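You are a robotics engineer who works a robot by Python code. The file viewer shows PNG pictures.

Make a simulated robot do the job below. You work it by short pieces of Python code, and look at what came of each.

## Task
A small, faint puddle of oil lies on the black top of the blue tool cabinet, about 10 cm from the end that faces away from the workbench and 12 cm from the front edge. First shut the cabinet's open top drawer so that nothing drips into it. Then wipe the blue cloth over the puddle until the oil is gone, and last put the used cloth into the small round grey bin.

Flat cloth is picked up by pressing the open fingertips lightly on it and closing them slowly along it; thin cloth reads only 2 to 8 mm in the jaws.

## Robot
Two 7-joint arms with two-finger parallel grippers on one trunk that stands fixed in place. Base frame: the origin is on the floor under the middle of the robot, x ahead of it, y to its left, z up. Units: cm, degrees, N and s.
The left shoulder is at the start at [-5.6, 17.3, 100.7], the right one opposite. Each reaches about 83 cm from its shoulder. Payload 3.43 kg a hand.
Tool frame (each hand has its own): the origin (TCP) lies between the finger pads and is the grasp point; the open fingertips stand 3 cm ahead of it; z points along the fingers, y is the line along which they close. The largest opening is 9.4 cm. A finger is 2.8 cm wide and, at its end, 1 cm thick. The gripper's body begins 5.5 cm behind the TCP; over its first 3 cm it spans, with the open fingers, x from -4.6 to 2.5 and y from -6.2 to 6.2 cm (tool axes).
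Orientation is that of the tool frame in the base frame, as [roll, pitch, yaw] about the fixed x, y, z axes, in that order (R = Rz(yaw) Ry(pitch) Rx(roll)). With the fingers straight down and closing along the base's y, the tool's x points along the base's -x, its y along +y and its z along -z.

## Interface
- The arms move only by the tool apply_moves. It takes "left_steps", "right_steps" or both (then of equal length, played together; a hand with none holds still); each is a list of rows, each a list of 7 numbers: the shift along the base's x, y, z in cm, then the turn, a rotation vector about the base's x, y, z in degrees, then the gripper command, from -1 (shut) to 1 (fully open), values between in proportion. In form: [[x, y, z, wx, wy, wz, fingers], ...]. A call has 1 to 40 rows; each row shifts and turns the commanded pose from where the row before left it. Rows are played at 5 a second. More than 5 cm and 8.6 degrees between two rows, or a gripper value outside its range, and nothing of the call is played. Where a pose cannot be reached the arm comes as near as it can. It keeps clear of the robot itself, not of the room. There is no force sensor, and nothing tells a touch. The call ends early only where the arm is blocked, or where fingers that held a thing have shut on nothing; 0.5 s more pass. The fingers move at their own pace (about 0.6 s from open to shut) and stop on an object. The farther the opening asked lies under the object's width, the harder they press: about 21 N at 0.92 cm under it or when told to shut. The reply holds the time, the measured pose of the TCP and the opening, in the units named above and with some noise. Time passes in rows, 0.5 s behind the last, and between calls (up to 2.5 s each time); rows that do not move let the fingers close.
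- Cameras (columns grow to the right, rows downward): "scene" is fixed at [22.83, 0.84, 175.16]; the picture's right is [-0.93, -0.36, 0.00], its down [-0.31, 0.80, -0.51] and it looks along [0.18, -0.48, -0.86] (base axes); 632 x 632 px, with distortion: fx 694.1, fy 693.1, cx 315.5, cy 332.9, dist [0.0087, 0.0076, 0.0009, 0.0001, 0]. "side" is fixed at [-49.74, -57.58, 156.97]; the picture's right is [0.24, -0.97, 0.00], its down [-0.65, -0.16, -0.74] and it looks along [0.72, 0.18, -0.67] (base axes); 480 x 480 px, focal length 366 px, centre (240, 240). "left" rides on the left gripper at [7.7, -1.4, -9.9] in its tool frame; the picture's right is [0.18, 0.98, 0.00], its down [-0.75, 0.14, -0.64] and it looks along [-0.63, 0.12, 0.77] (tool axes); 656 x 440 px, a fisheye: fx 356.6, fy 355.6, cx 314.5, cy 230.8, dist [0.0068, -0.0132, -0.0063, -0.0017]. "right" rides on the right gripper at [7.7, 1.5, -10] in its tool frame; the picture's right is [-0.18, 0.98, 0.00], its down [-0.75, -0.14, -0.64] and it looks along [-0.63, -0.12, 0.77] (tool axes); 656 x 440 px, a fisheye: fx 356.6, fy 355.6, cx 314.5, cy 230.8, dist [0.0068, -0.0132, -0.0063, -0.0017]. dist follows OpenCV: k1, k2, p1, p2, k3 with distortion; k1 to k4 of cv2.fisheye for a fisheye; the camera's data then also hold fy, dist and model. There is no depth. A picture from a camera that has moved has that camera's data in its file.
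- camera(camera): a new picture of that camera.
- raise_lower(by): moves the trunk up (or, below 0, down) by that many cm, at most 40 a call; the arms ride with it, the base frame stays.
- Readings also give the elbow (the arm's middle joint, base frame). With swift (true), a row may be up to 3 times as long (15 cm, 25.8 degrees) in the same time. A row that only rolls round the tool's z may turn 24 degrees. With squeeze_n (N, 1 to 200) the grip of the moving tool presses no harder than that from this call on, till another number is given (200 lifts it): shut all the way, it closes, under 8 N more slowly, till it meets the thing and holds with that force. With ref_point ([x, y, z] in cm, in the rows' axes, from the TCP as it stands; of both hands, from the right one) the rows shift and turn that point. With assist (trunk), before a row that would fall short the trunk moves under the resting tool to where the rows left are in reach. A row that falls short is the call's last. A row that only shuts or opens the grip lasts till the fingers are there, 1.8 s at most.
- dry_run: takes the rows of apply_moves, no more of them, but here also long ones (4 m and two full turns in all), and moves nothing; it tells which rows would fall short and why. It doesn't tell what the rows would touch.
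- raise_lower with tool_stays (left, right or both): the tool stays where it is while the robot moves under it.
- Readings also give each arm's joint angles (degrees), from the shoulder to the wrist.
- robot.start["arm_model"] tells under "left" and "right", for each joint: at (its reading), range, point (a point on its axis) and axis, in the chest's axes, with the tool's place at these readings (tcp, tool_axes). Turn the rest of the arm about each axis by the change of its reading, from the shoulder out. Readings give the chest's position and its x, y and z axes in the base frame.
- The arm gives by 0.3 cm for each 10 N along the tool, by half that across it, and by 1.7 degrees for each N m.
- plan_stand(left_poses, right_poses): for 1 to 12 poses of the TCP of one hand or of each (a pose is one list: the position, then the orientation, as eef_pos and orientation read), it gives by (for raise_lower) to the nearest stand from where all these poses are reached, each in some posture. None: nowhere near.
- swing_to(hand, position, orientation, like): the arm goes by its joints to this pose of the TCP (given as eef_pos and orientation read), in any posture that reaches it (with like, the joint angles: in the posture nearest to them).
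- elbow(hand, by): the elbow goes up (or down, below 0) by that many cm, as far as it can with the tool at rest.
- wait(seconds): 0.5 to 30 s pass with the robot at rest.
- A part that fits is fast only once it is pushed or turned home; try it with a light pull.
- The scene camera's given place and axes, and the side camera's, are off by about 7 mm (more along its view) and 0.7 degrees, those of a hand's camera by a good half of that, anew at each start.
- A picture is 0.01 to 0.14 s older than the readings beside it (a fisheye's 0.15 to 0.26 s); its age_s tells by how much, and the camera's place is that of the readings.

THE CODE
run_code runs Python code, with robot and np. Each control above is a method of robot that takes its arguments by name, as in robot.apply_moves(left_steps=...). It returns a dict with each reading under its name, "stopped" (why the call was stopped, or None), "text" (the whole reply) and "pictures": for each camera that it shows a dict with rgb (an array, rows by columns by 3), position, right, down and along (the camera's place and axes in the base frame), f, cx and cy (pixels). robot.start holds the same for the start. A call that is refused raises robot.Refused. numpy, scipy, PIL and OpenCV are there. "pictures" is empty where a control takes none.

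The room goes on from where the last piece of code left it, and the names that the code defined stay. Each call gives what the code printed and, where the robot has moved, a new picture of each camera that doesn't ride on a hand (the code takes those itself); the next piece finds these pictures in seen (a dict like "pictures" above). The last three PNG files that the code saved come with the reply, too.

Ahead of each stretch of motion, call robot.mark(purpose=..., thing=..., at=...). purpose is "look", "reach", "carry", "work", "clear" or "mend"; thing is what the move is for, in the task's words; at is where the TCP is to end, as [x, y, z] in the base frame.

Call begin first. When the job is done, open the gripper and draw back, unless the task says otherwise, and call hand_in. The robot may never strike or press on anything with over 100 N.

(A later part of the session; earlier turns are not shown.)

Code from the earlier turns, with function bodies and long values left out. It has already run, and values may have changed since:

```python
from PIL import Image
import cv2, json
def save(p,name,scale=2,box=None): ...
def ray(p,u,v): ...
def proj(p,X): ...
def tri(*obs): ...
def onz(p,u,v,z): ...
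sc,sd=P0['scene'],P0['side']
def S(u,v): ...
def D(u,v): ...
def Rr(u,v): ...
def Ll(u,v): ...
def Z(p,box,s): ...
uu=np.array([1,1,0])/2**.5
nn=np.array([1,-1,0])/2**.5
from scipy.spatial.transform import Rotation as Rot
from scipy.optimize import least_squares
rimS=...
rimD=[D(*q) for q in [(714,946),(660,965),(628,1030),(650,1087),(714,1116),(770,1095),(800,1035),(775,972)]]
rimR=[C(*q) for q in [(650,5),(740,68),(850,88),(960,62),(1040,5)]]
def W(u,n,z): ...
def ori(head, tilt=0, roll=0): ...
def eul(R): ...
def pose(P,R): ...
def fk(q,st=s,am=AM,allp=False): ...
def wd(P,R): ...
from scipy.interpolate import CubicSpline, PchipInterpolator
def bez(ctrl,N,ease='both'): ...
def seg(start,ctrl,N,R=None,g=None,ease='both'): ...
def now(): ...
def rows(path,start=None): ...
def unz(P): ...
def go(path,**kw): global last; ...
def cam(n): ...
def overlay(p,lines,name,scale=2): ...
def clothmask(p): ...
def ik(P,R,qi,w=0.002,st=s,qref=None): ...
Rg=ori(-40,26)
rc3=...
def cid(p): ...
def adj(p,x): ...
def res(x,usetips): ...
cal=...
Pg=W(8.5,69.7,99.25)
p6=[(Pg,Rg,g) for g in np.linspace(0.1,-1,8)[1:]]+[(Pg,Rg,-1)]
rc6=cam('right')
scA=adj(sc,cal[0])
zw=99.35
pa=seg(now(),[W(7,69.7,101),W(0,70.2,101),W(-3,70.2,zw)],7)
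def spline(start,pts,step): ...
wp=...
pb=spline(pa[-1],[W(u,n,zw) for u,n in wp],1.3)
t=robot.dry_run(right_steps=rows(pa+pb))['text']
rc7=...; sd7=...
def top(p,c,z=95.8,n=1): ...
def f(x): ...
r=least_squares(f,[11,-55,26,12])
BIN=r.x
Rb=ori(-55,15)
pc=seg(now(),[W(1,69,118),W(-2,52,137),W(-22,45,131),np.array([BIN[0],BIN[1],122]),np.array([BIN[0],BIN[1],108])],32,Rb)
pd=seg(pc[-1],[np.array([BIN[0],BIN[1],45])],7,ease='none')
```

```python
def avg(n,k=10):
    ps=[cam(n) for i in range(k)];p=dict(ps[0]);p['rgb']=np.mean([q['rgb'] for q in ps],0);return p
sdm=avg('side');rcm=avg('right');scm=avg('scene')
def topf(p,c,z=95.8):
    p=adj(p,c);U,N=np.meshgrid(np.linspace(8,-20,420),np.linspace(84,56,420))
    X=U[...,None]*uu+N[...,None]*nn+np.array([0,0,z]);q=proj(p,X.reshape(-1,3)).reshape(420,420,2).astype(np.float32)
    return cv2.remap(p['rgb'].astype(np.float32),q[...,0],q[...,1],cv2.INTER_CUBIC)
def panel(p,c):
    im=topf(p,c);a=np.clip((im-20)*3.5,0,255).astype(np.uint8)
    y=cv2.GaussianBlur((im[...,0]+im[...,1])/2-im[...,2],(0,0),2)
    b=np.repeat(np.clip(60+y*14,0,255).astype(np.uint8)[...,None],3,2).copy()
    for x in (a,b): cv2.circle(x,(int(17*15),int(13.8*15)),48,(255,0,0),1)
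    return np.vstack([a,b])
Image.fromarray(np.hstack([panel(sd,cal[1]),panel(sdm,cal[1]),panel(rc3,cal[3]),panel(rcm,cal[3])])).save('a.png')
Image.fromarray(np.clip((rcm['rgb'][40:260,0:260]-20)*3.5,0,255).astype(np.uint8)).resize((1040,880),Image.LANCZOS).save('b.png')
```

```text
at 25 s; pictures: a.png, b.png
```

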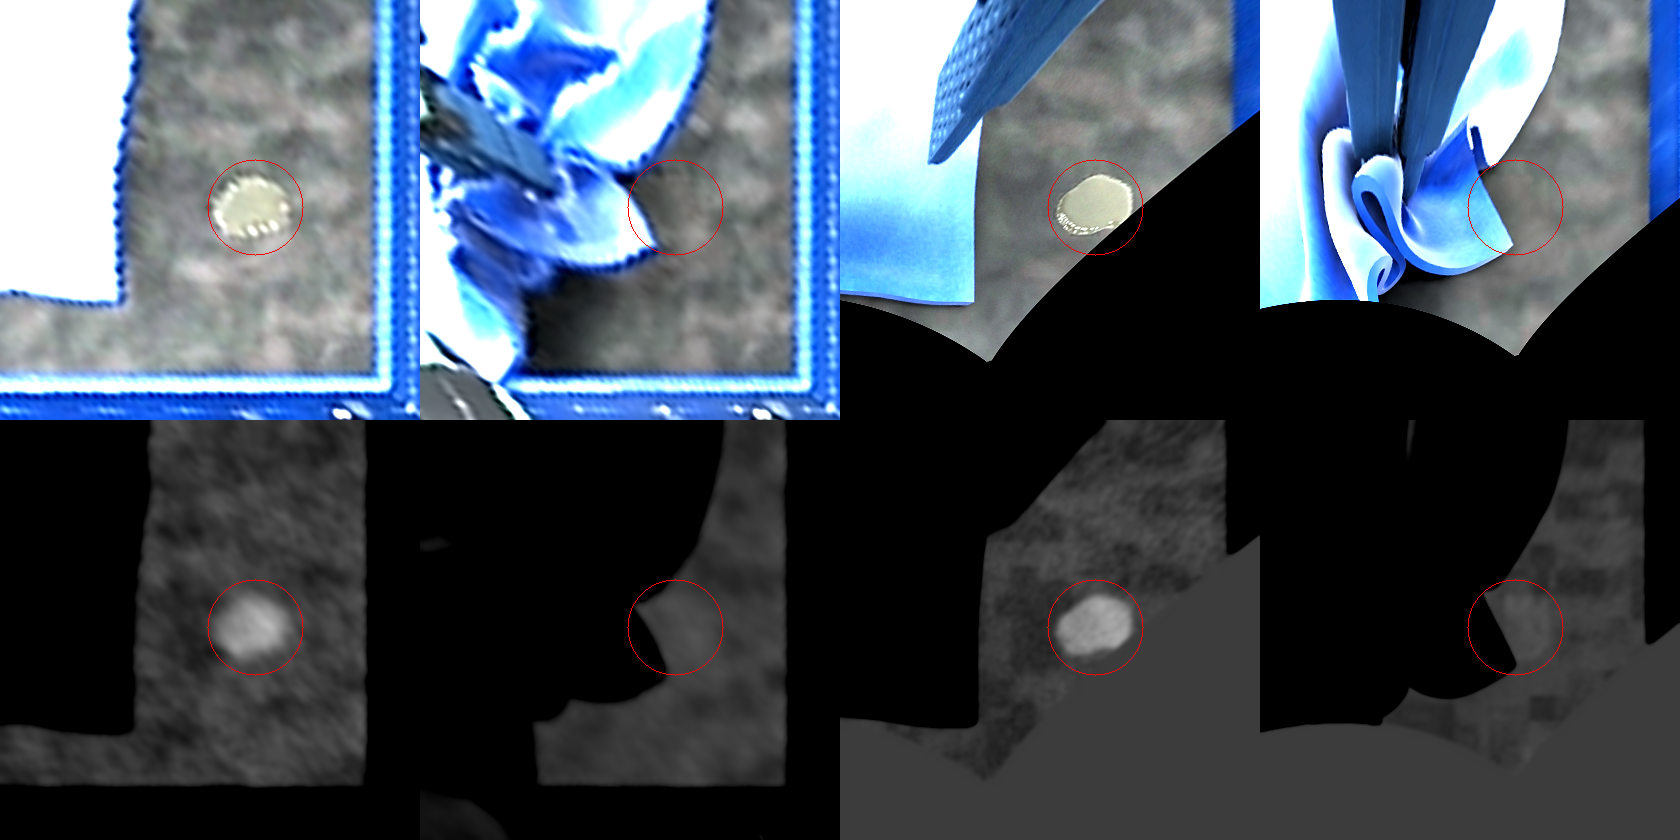

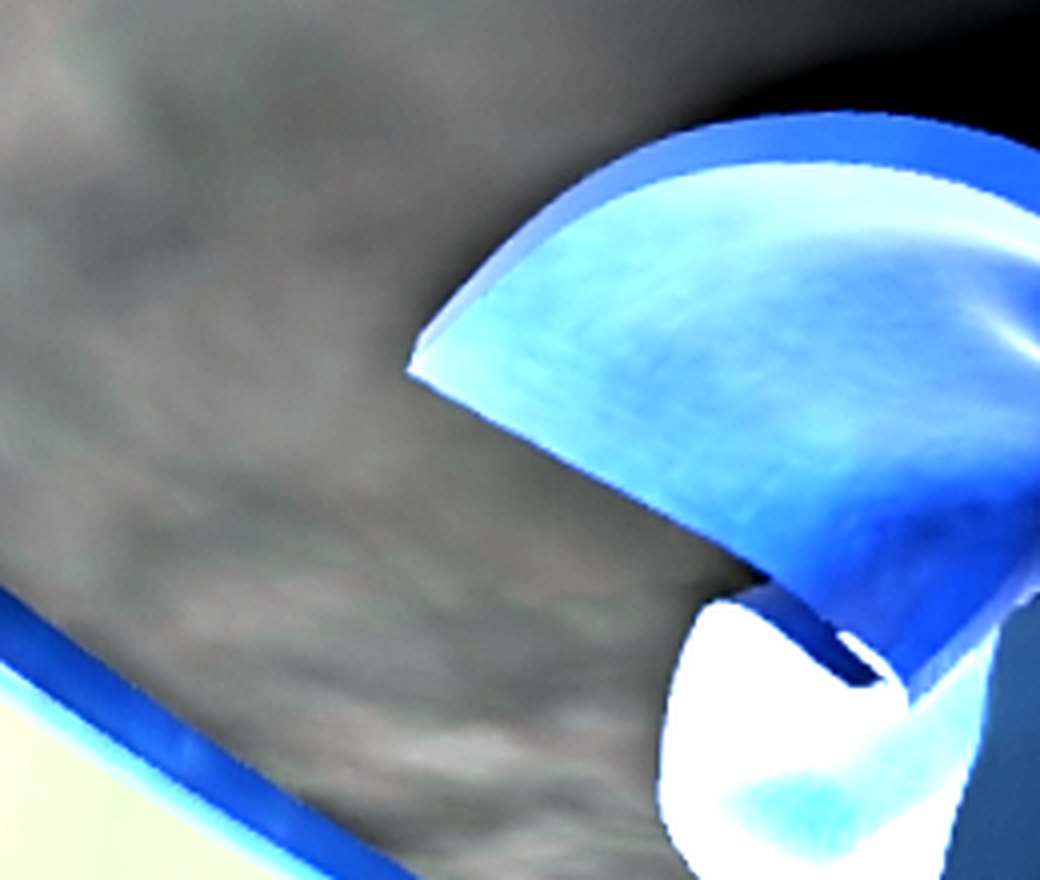

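```python
def tint(p,c):
    im=topf(p,c);y=(im[...,0]+im[...,1])/2-im[...,2]
    U,N=np.meshgrid(np.linspace(8,-20,420),np.linspace(84,56,420));d=np.hypot(U+9.5,N-70.6)
    ok=(y>-4)&(im.sum(2)>60)
    return round(float(y[(d<1.3)&ok].mean()-y[(d>3.8)&(d<5.5)&ok&(U<-10)].mean()),2)
print('before',tint(sd,cal[1]),tint(rc3,cal[3]),'now',tint(sdm,cal[1]),tint(rcm,cal[3]))
zw=99.25
wp=[(-5,70.6),(-11,70.8),(-12.4,70.2),(-11,69.5),(-7,69.4),(-5.6,70.4),(-7,71.5),(-11,71.5),(-12.4,70.2),(-11,68.8),(-7,68.8),(-5.6,69.4),(-7,70),(-11,70),(-12.4,70.4),(-11,70.7),(-5,70.5),(0.5,70.2),(1.3,70.2)]
pb=spline(now(),[W(u,n,zw) for u,n in wp],1.6);print(len(pb))
robot.mark(purpose='work',thing='puddle of oil',at=[float(a) for a in pb[-1][0]])
go(pb)
sdm2=avg('side');rcm2=avg('right')
print('now',tint(sdm2,cal[1]),tint(rcm2,cal[3]))
Image.fromarray(np.hstack([panel(sdm,cal[1]),panel(sdm2,cal[1]),panel(rcm,cal[3]),panel(rcm2,cal[3])])).save('a.png')
save(rcm2['rgb'].astype(np.uint8),'b.png',2)
```

```text
before 7.31 7.46 now 1.29 1.36
35
time_s: 32.3
left_eef_pos: [29.2, -5.3, 118.34]
left_orientation: [179.9, 0.1, -180.0]
left_width: 9.39
left_joint angles: [-59.9, 25.0, -14.7, 63.8, -13.7, 100.6, 43.2]
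left_elbow: [7.81, 13.45, 130.05]
right_eef_pos: [50.37, -48.82, 99.59]
right_orientation: [-179.7, 25.9, 139.9]
right_width: 0.88
right_joint angles: [46.8, 40.0, 60.5, 56.2, -70.9, 70.7, 39.9]
right_elbow: [13.65, -38.45, 115.53]
right joints allow a turn about the tool's z of: [130.0, -210.0]
trunk travel left (down, up): [-28.3, 5.2]
chest position: [-8.62, 0.08, 101.22]
chest axes: [[0.9903, 0.0, -0.1393], [0.0, 1.0, -0.0001], [0.1393, 0.0001, 0.9903]]
stopped None cmd unz [ 1.3  70.2  99.25] meas [ 1.1  70.14 99.59] rot err [-0.14  0.25 -0.23]
now 1.13 1.13
at 32 s; pictures: scene, side, a.png, b.png
```

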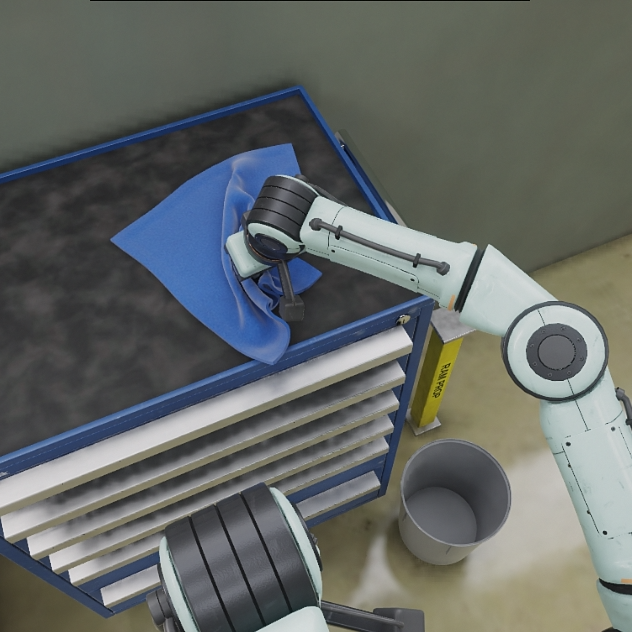

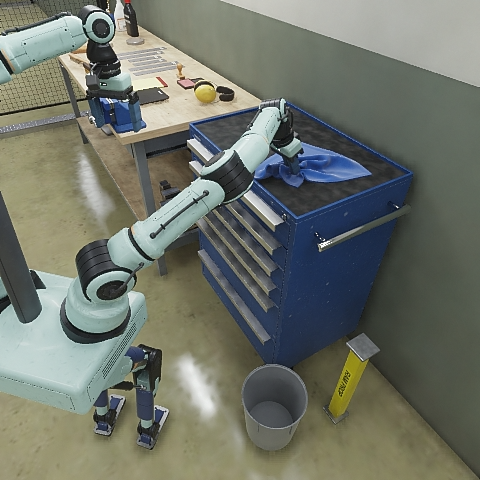

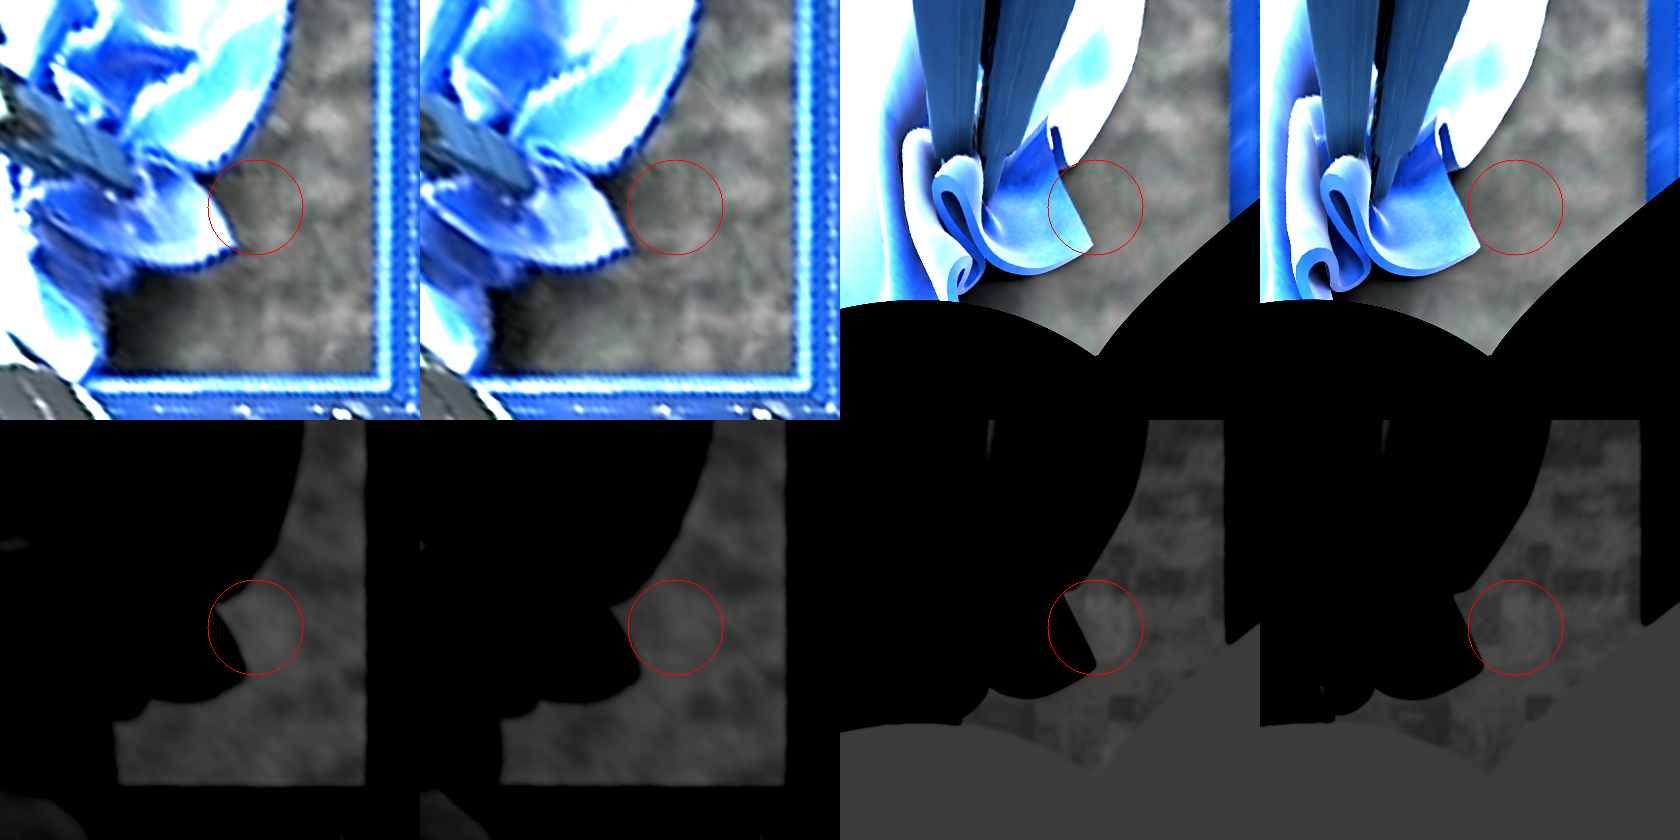

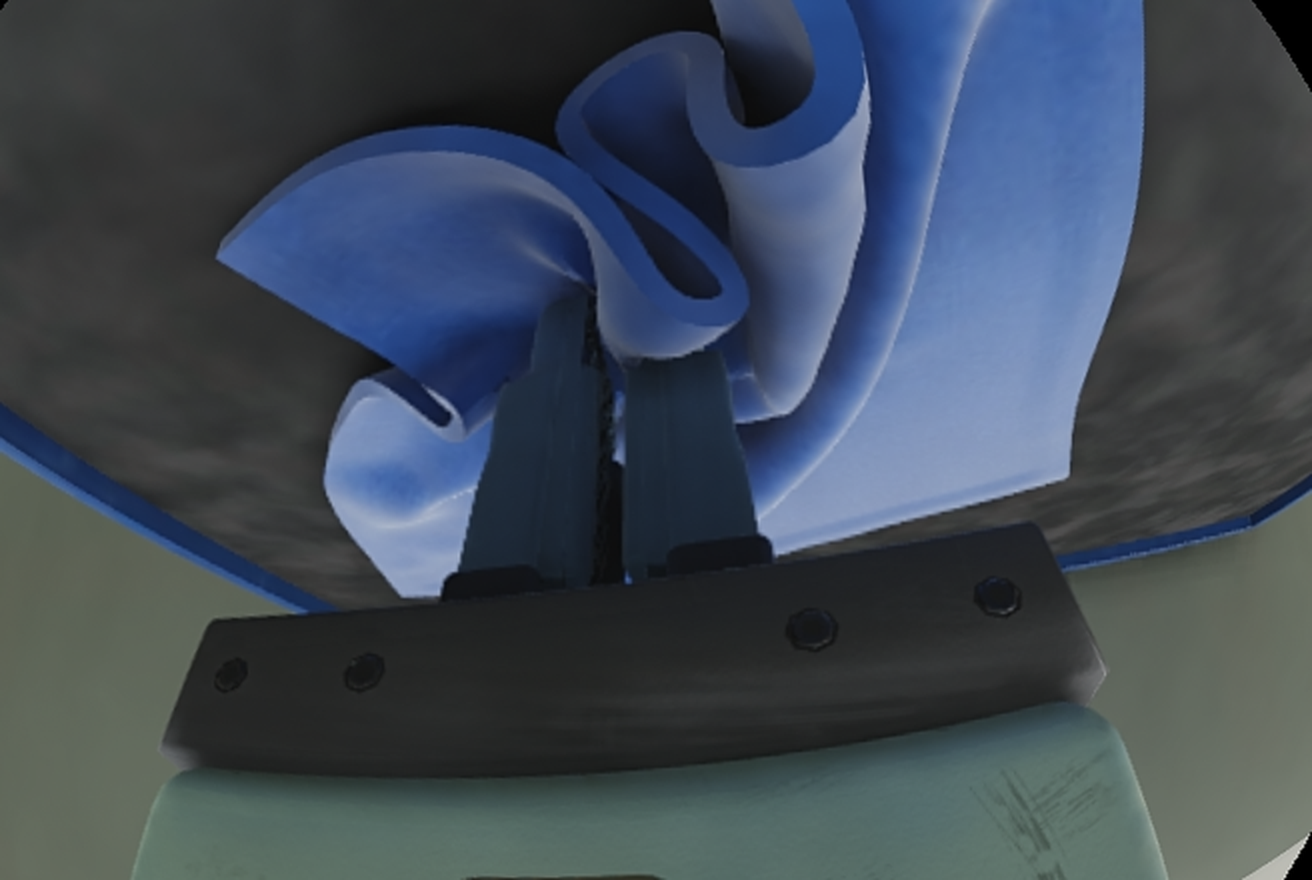

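```python
scm2=avg('scene',16)
def whole(p,c,z=95.8,k=12):
    p=adj(p,c);U,N=np.meshgrid(np.arange(49,-19,-1/k),np.arange(103,57,-1/k))
    X=U[...,None]*uu+N[...,None]*nn+np.array([0,0,z]);q=proj(p,X.reshape(-1,3)).reshape(*U.shape,2).astype(np.float32)
    return cv2.remap(p['rgb'].astype(np.float32),q[...,0],q[...,1],cv2.INTER_CUBIC),U,N
outs=[]
for p,c in ((scm2,cal[0]),(sdm2,cal[1])):
    im,U,N=whole(p,c);y=(im[...,0]+im[...,1])/2-im[...,2]
    ok=cv2.erode(((abs(y)<4)&(im.mean(2)>30)&(im.mean(2)<90)).astype(np.uint8),np.ones((41,41)))>0
    ys=cv2.blur(y,(27,27));print(np.percentile(ys[ok],[1,10,50,90,99]).round(2),'at puddle',ys[np.hypot(U+9.5,N-70.6)<.2].mean())
    outs.append(np.hstack([np.clip((im-20)*3.5,0,255),np.repeat(np.clip(100+cv2.GaussianBlur(y,(0,0),3)*45,0,255)[...,None],3,2)]))
Image.fromarray(np.vstack(outs).astype(np.uint8)).save('a.png')
```

```text
[-1.22 -0.87 -0.11  0.79  1.11] at puddle -3.6088252
[-1.78 -1.14 -0.26  0.42  0.83] at puddle 0.77007985
at 32 s; pictures: a.png
```

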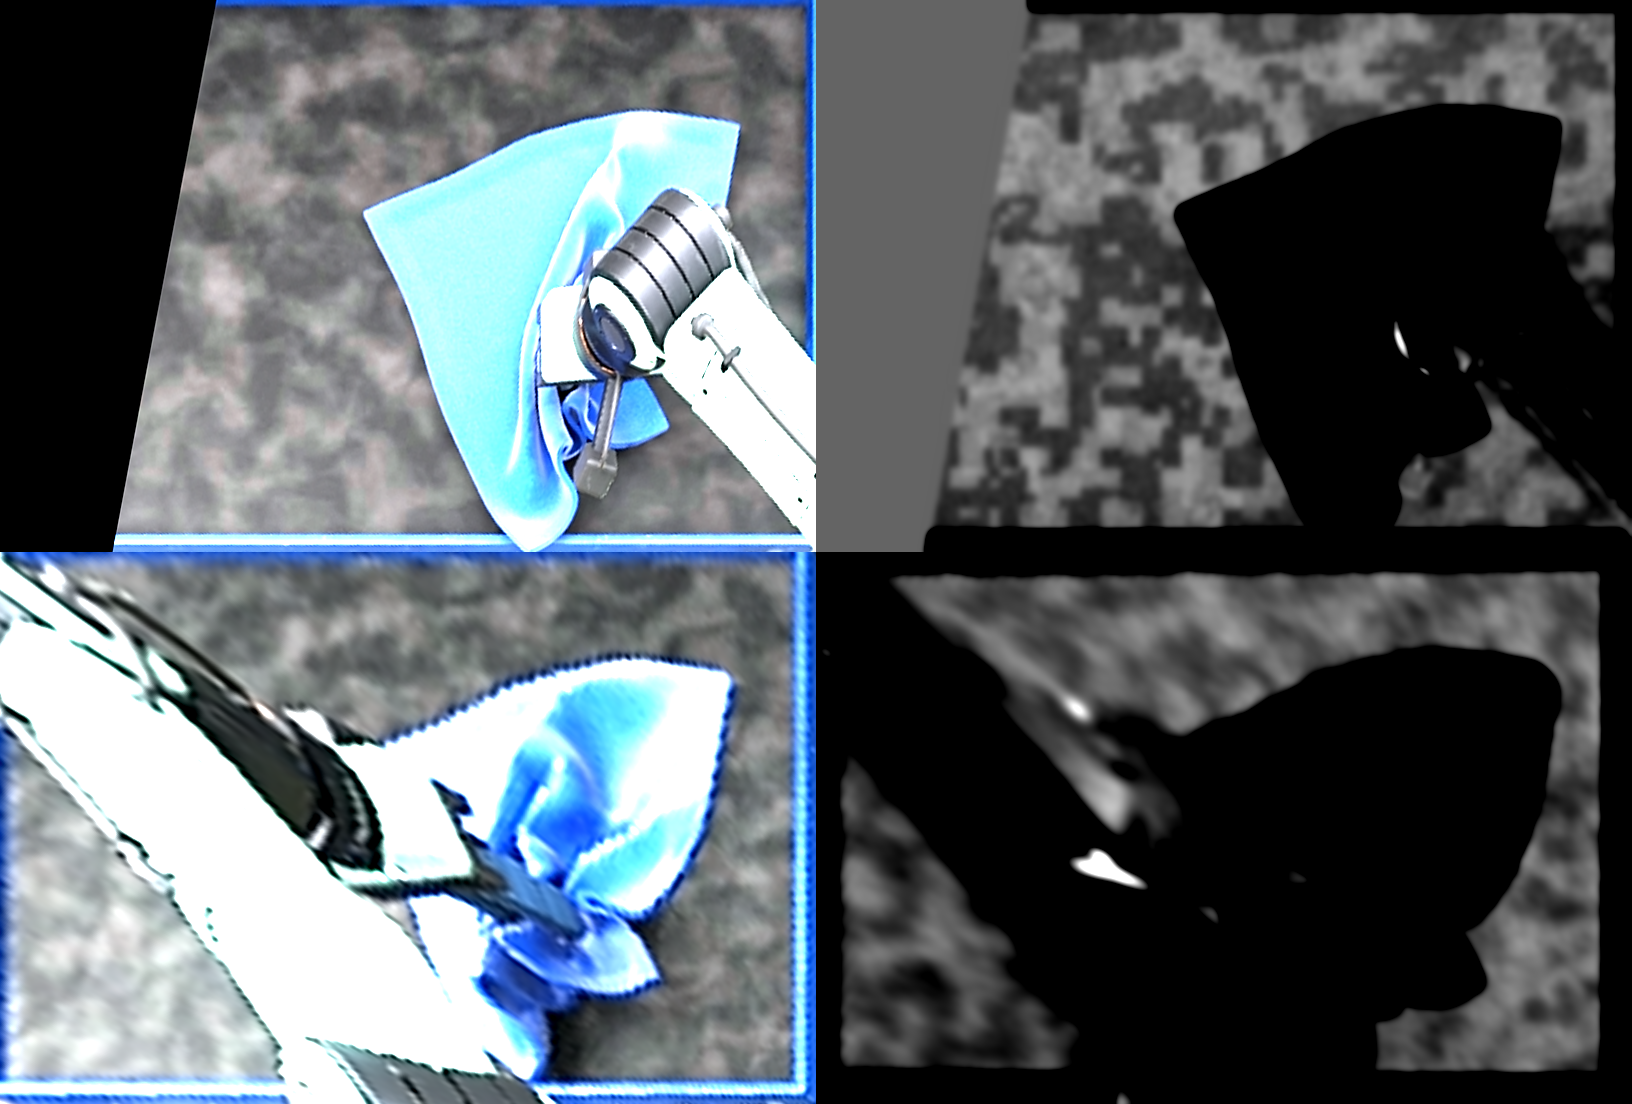

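```python
BX,BY=12.4,-55.3
pc=seg(now(),[W(2,69,118),W(-1,52,139),W(-22,45,133),np.array([BX,BY,122]),np.array([BX,BY,104])],32,Rb)
# keep the lean while lifting, turn later on the way
rv=(Rb*Rg.inv()).as_rotvec()
for i,(p,r_,g) in enumerate(pc):
    x=np.clip((i-11)/(len(pc)-1-11),0,1);pc[i]=(p,Rot.from_rotvec(rv*(3*x*x-2*x**3))*Rg,g)
print(max(wd(p[0],p[1]) for p in pc))
pd=seg(pc[-1],[np.array([BX,BY,45])],7,ease='none')
t=robot.dry_run(right_steps=rows(pc+pd))['text'];print(t)
if t.startswith('every'):
    robot.mark(purpose='carry',thing='blue cloth',at=[BX,BY,104.0])
    go(pc)
    rc8=cam('right');save(rc8,'a.png',2);save(cam('side'),'b.png',2.6)
```

```text
60.66376880217761
every row is in reach
time_s: 39.1
left_eef_pos: [29.34, -5.29, 118.53]
left_orientation: [179.9, 0.1, -180.0]
left_width: 9.39
left_joint angles: [-59.9, 25.1, -14.7, 63.5, -13.7, 100.7, 43.1]
left_elbow: [7.69, 13.61, 130.01]
right_eef_pos: [12.42, -55.29, 104.23]
right_orientation: [180.0, 15.0, 125.0]
right_width: 0.88
right_joint angles: [77.1, -13.9, 10.6, 104.6, 6.6, 52.9, -15.5]
right_elbow: [-1.63, -24.26, 132.24]
right joints allow a turn about the tool's z of: [210.0, -170.0]
trunk travel left (down, up): [-28.3, 5.2]
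chest position: [-8.62, 0.07, 101.17]
chest axes: [[0.9902, 0.0, -0.14], [0.0, 1.0, 0.0], [0.14, 0.0, 0.9902]]
stopped None cmd unz [-30.33  47.87 104.  ] meas [-30.31  47.88 104.23] rot err [ 0. -0.  0.]
at 40 s; pictures: scene, side, a.png, b.png
```

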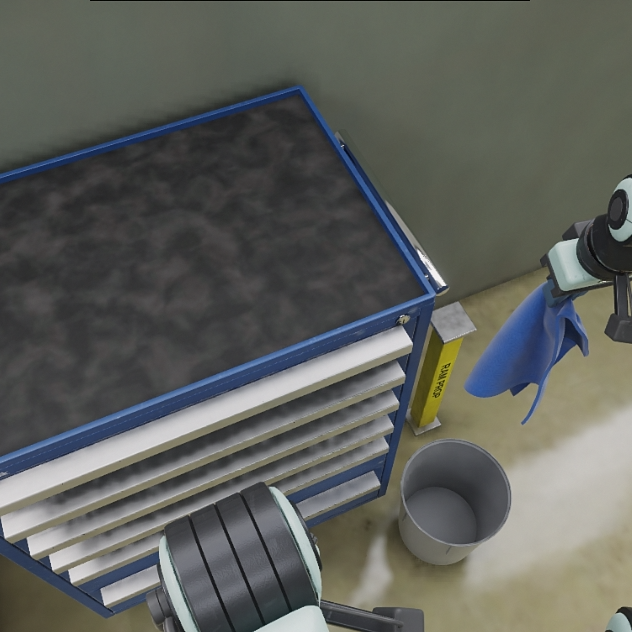

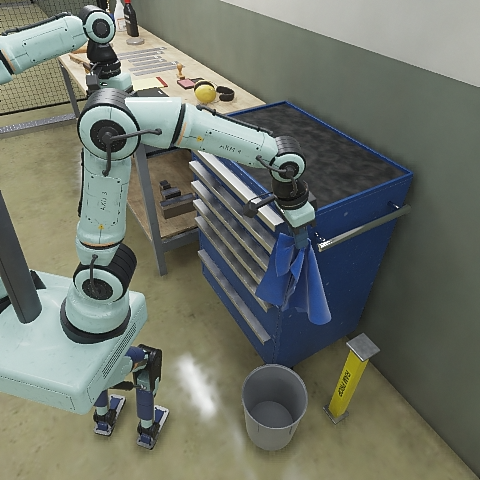

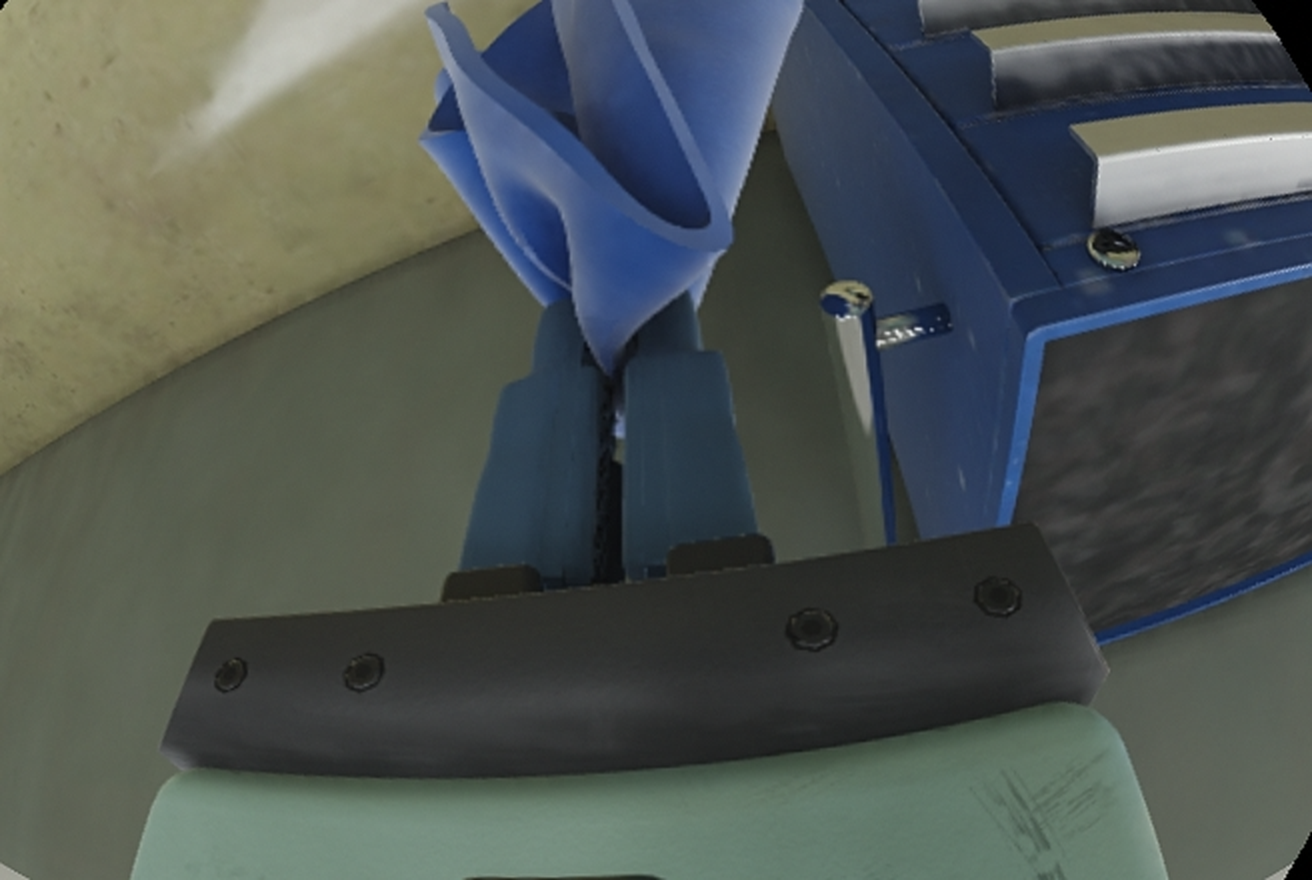

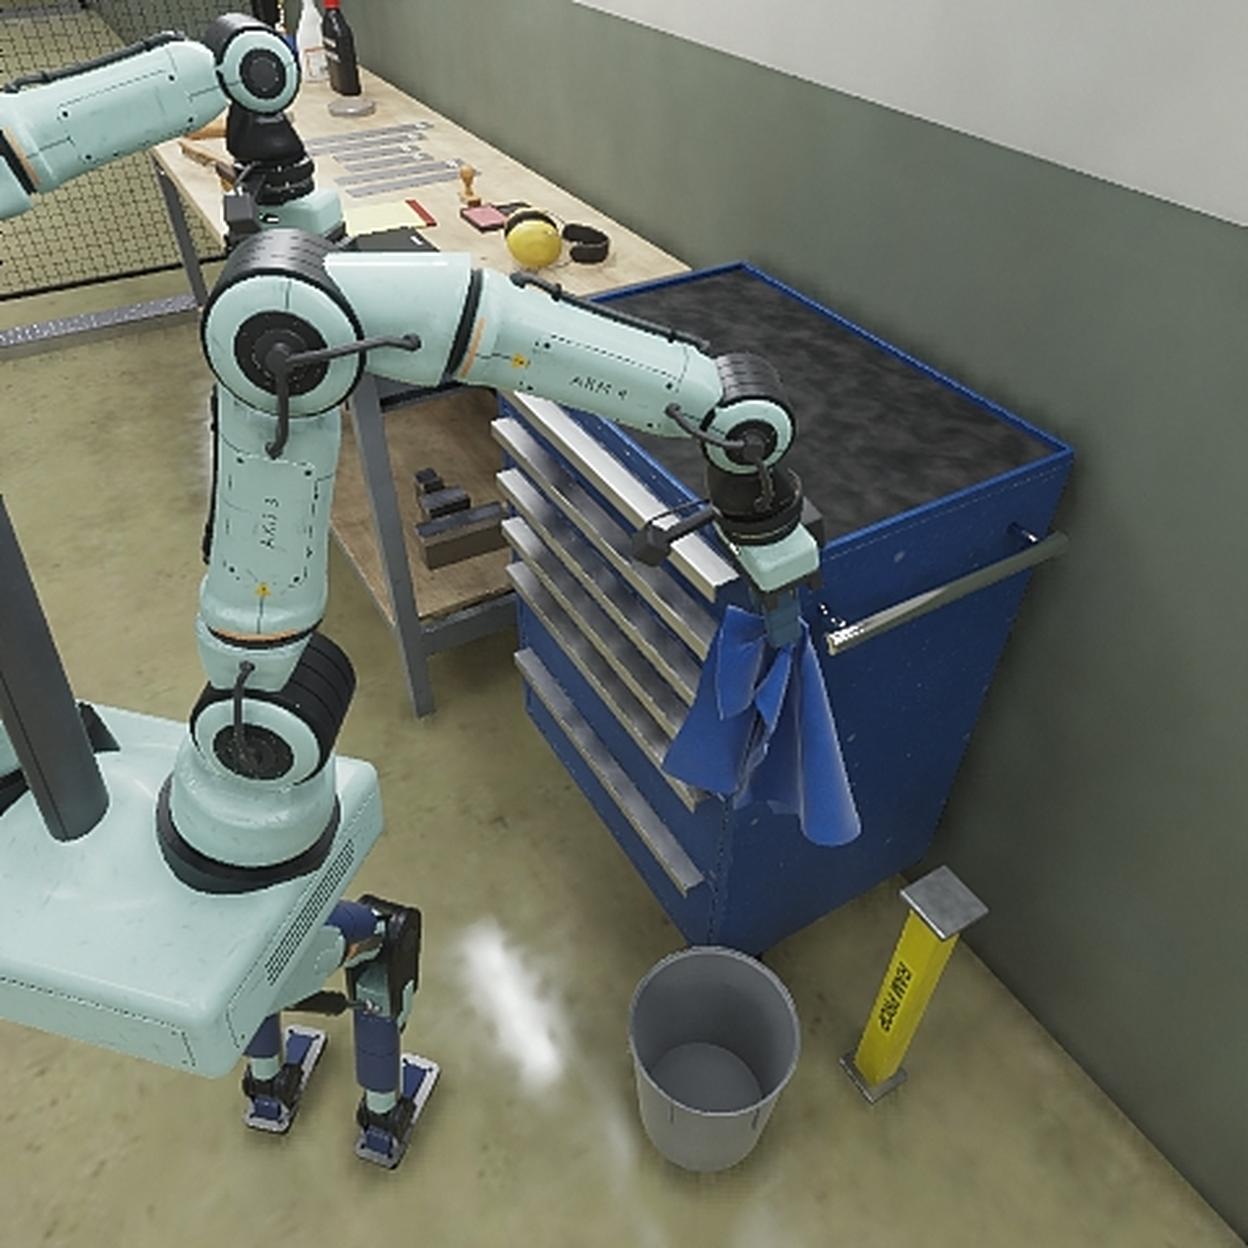

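```python
sc8=avg('scene');sd8=avg('side')
Image.fromarray(np.hstack([panel(sc,cal[0]),panel(sc8,cal[0]),panel(rc8,cal[3])])).save('a.png')
save(np.clip(sc8['rgb']*1.3,0,255).astype(np.uint8),'b.png',7,(450,260,610,440))
save(np.clip(sd8['rgb']*1.5,0,255).astype(np.uint8),'c.png',10,(240,220,350,340))
save(cam('left'),'d.png',2)
import os;os.remove('d.png')
```

```text
at 42 s; pictures: a.png, b.png, c.png
```

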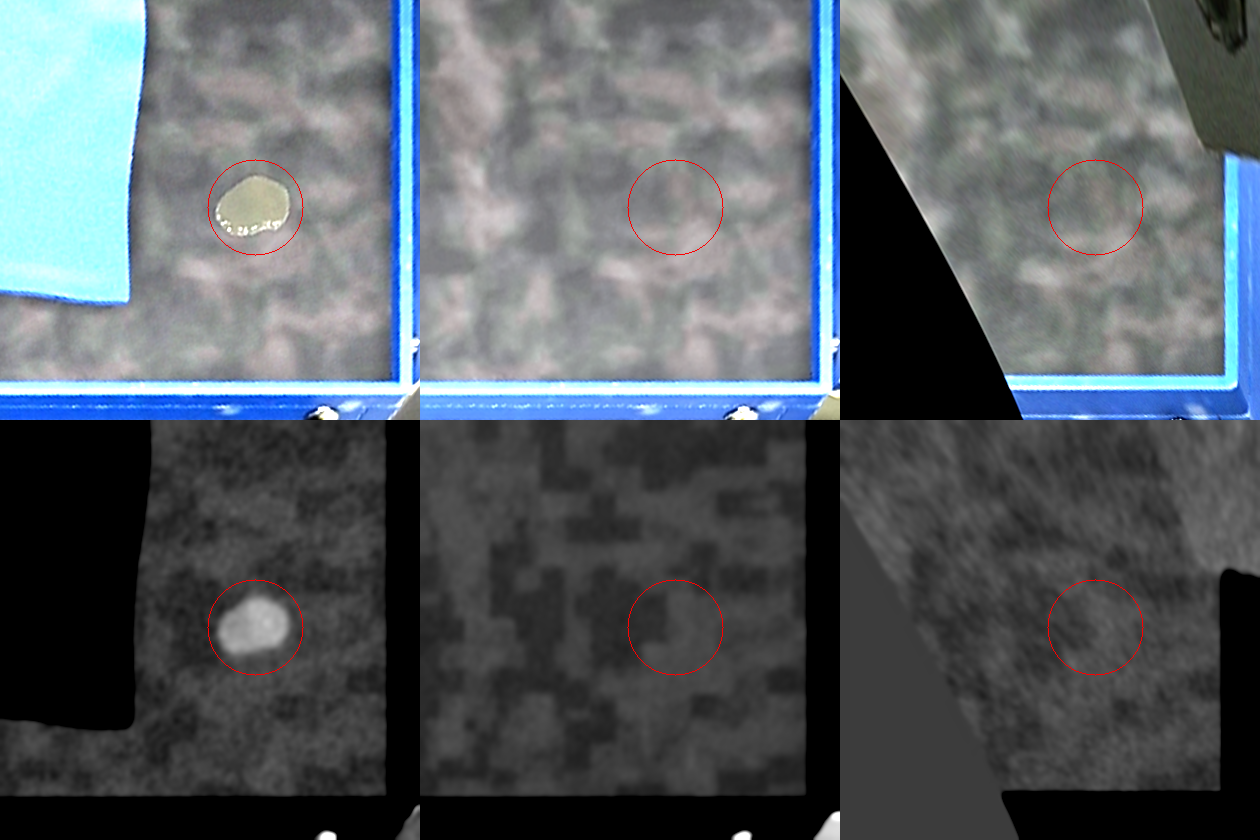

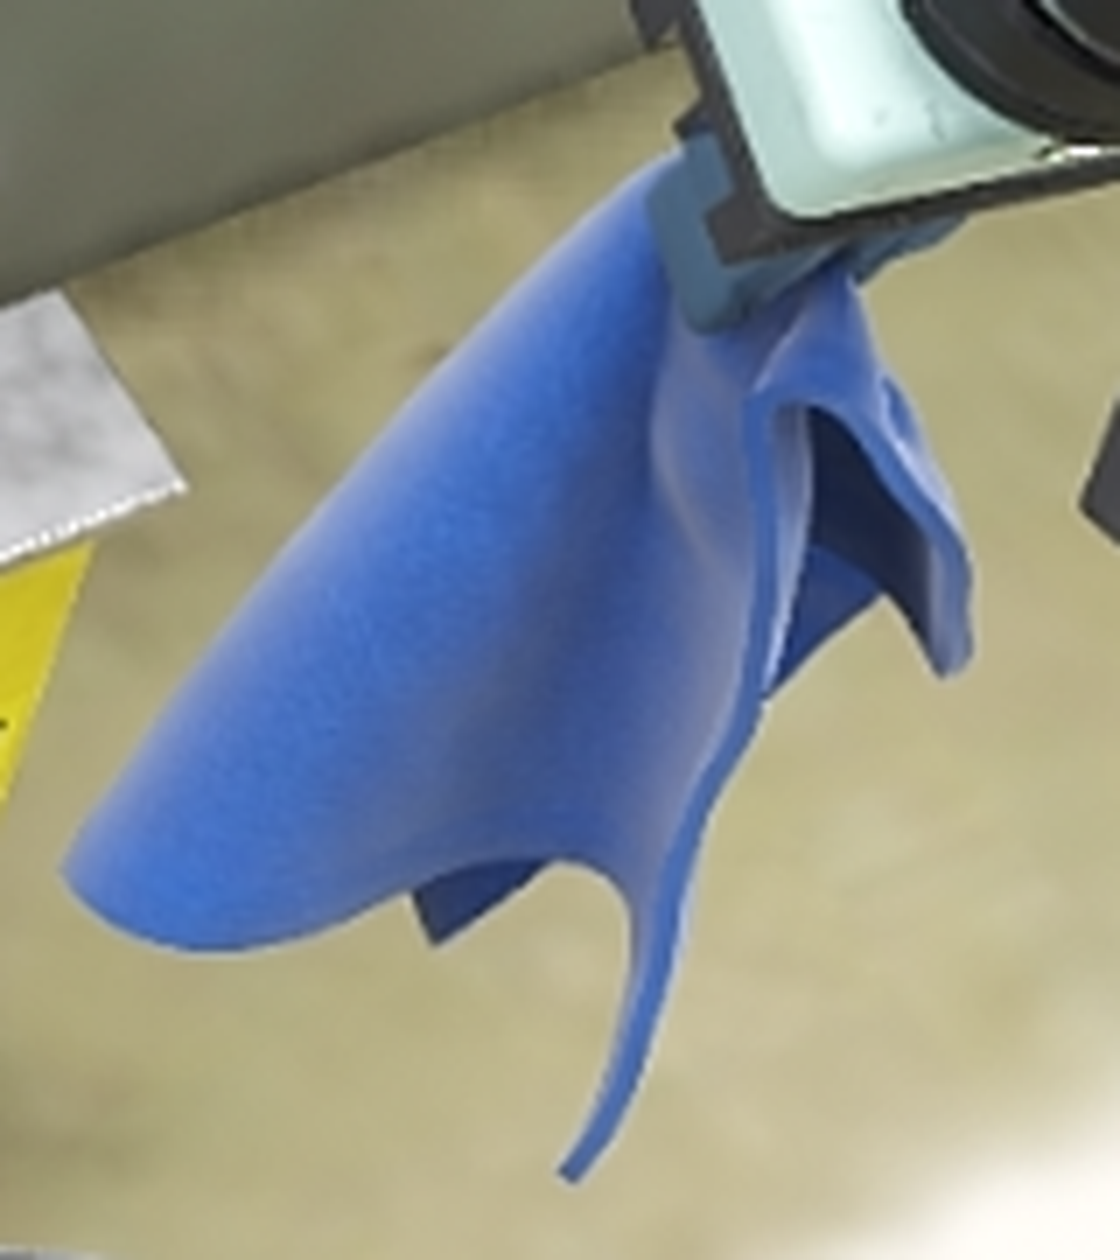

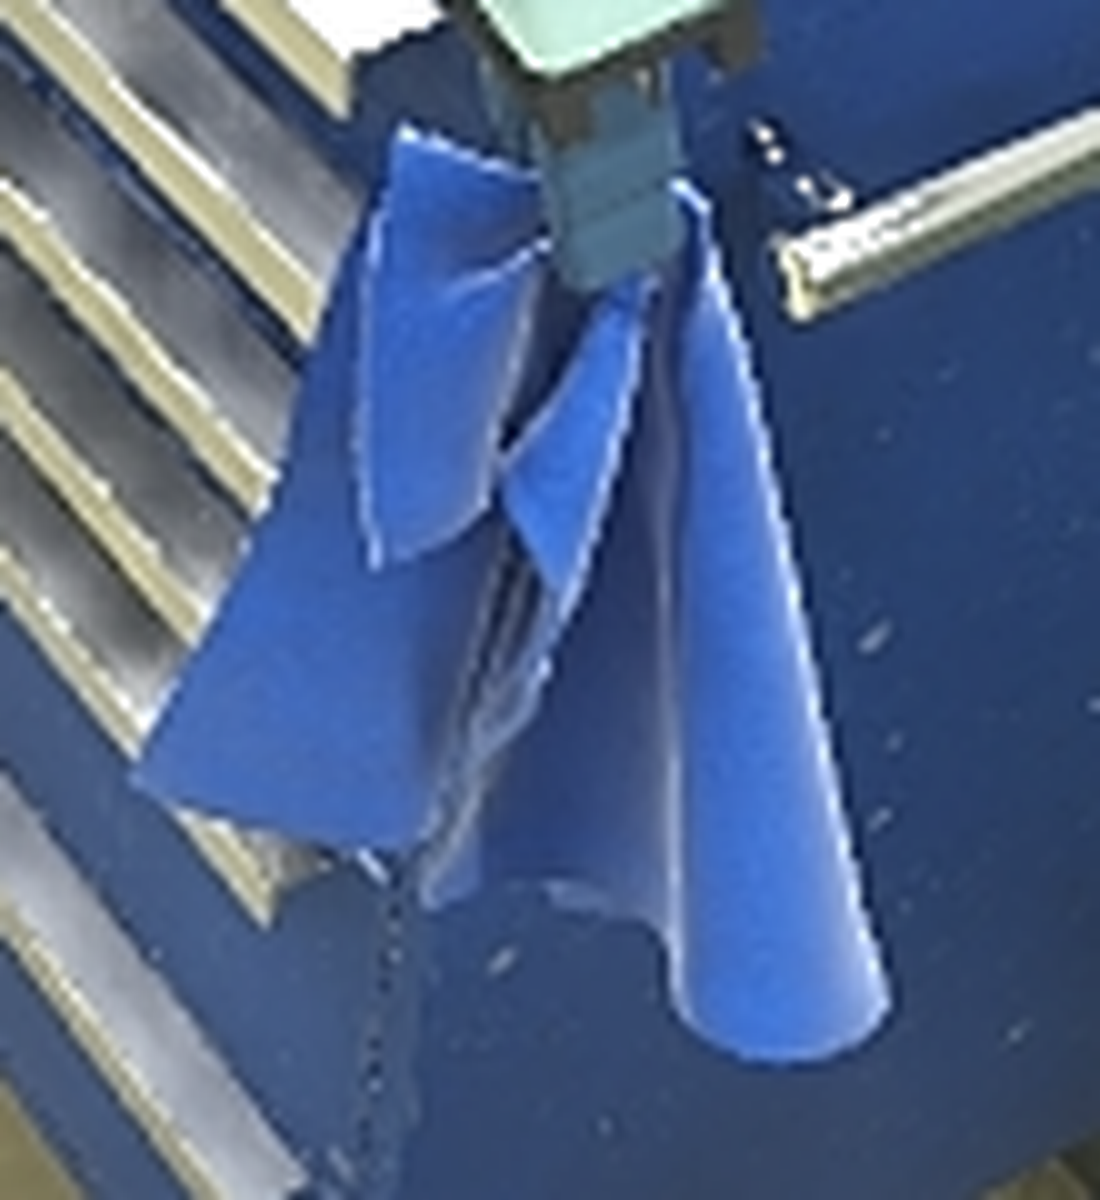

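```python
sc9=adj(cam('scene'),cal[0]);sd9=adj(cam('side'),cal[1])
E=Z(sc9,(450,260),7);F=Z(sd9,(240,220),10)
Pm=np.array(last['right_eef_pos']);pin=Pm+Rb.apply([0,0,1.5])
print('pin',pin)
for k,o in {'cl4':[E(568,1178),F(132,778)],'cl1':[E(950,678),F(375,568)],'cl3?':[E(436,945),F(432,908)],'cl3b':[E(436,945),F(490,1010)],'cl3c':[E(436,945),F(550,890)]}.items():
    X,e=tri(*o);print(k,X,e,np.linalg.norm(X-pin).round(1))
def onsph(q,r):
    o,d=ray(*q);b=(pin-o)@d;h=r*r-np.linalg.norm(np.cross(pin-o,d))**2
    return (o+d*(b+np.sqrt(max(h,0)))).round(1)
for r in (24,26,29):
    print(r,'scene lobe',[onsph(E(*q),r) for q in [(62,870),(200,950),(410,890),(600,865)]])
    print(r,'side lobe',[onsph(F(*q),r) for q in [(890,1000),(790,1062),(675,1000),(550,885)]])
lc9=cam('left');save(lc9,'a.png',2)
a=sd8['rgb'][220:340,240:350]-sdm2['rgb'][220:340,240:350]
Image.fromarray(np.clip(128+a*4,0,255).astype(np.uint8)).resize((1100,1200),Image.LANCZOS).save('b.png')
```

```text
pin [ 12.64267876 -55.60801822 102.78111126]
cl4 [  9.04 -46.41  83.13] [0.0, 0.0] 22.0
cl1 [  6.47 -52.33  95.57] [0.04, 0.04] 10.0
cl3? [ 11.96 -54.34  76.51] [0.04, 0.04] 26.3
cl3b [ 11.58 -56.32  73.02] [0.06, 0.06] 29.8
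cl3c [ 12.58 -56.18  75.97] [1.58, 1.58] 26.8
24 scene lobe [array([ 20.3, -50.9,  80.5]), array([ 17. , -50.6,  79.7]), array([ 13. , -54.1,  78.8]), array([  9.3, -56.1,  79. ])]
24 side lobe [array([  8. , -66.2,  81.7]), array([  5.8, -63.9,  81.3]), array([  8.1, -61. ,  79.8]), array([ 11.7, -57.4,  78.9])]
26 scene lobe [array([ 20.2, -52.2,  78.1]), array([ 16.9, -51.8,  77.4]), array([ 12.8, -55.3,  76.8]), array([  9. , -57.2,  77.1])]
26 side lobe [array([  9.9, -66.4,  79.3]), array([  7.8, -64.1,  78.7]), array([  9.9, -61.1,  77.5]), array([ 13.3, -57.4,  76.9])]
29 scene lobe [array([ 20.1, -54.1,  74.8]), array([ 16.6, -53.6,  74.1]), array([ 12.5, -57. ,  73.8]), array([  8.6, -58.9,  74.3])]
29 side lobe [array([ 12.4, -66.8,  76. ]), array([ 10.3, -64.4,  75.3]), array([ 12.3, -61.3,  74.3]), array([ 15.6, -57.4,  74. ])]
at 42 s; pictures: a.png, b.png
```

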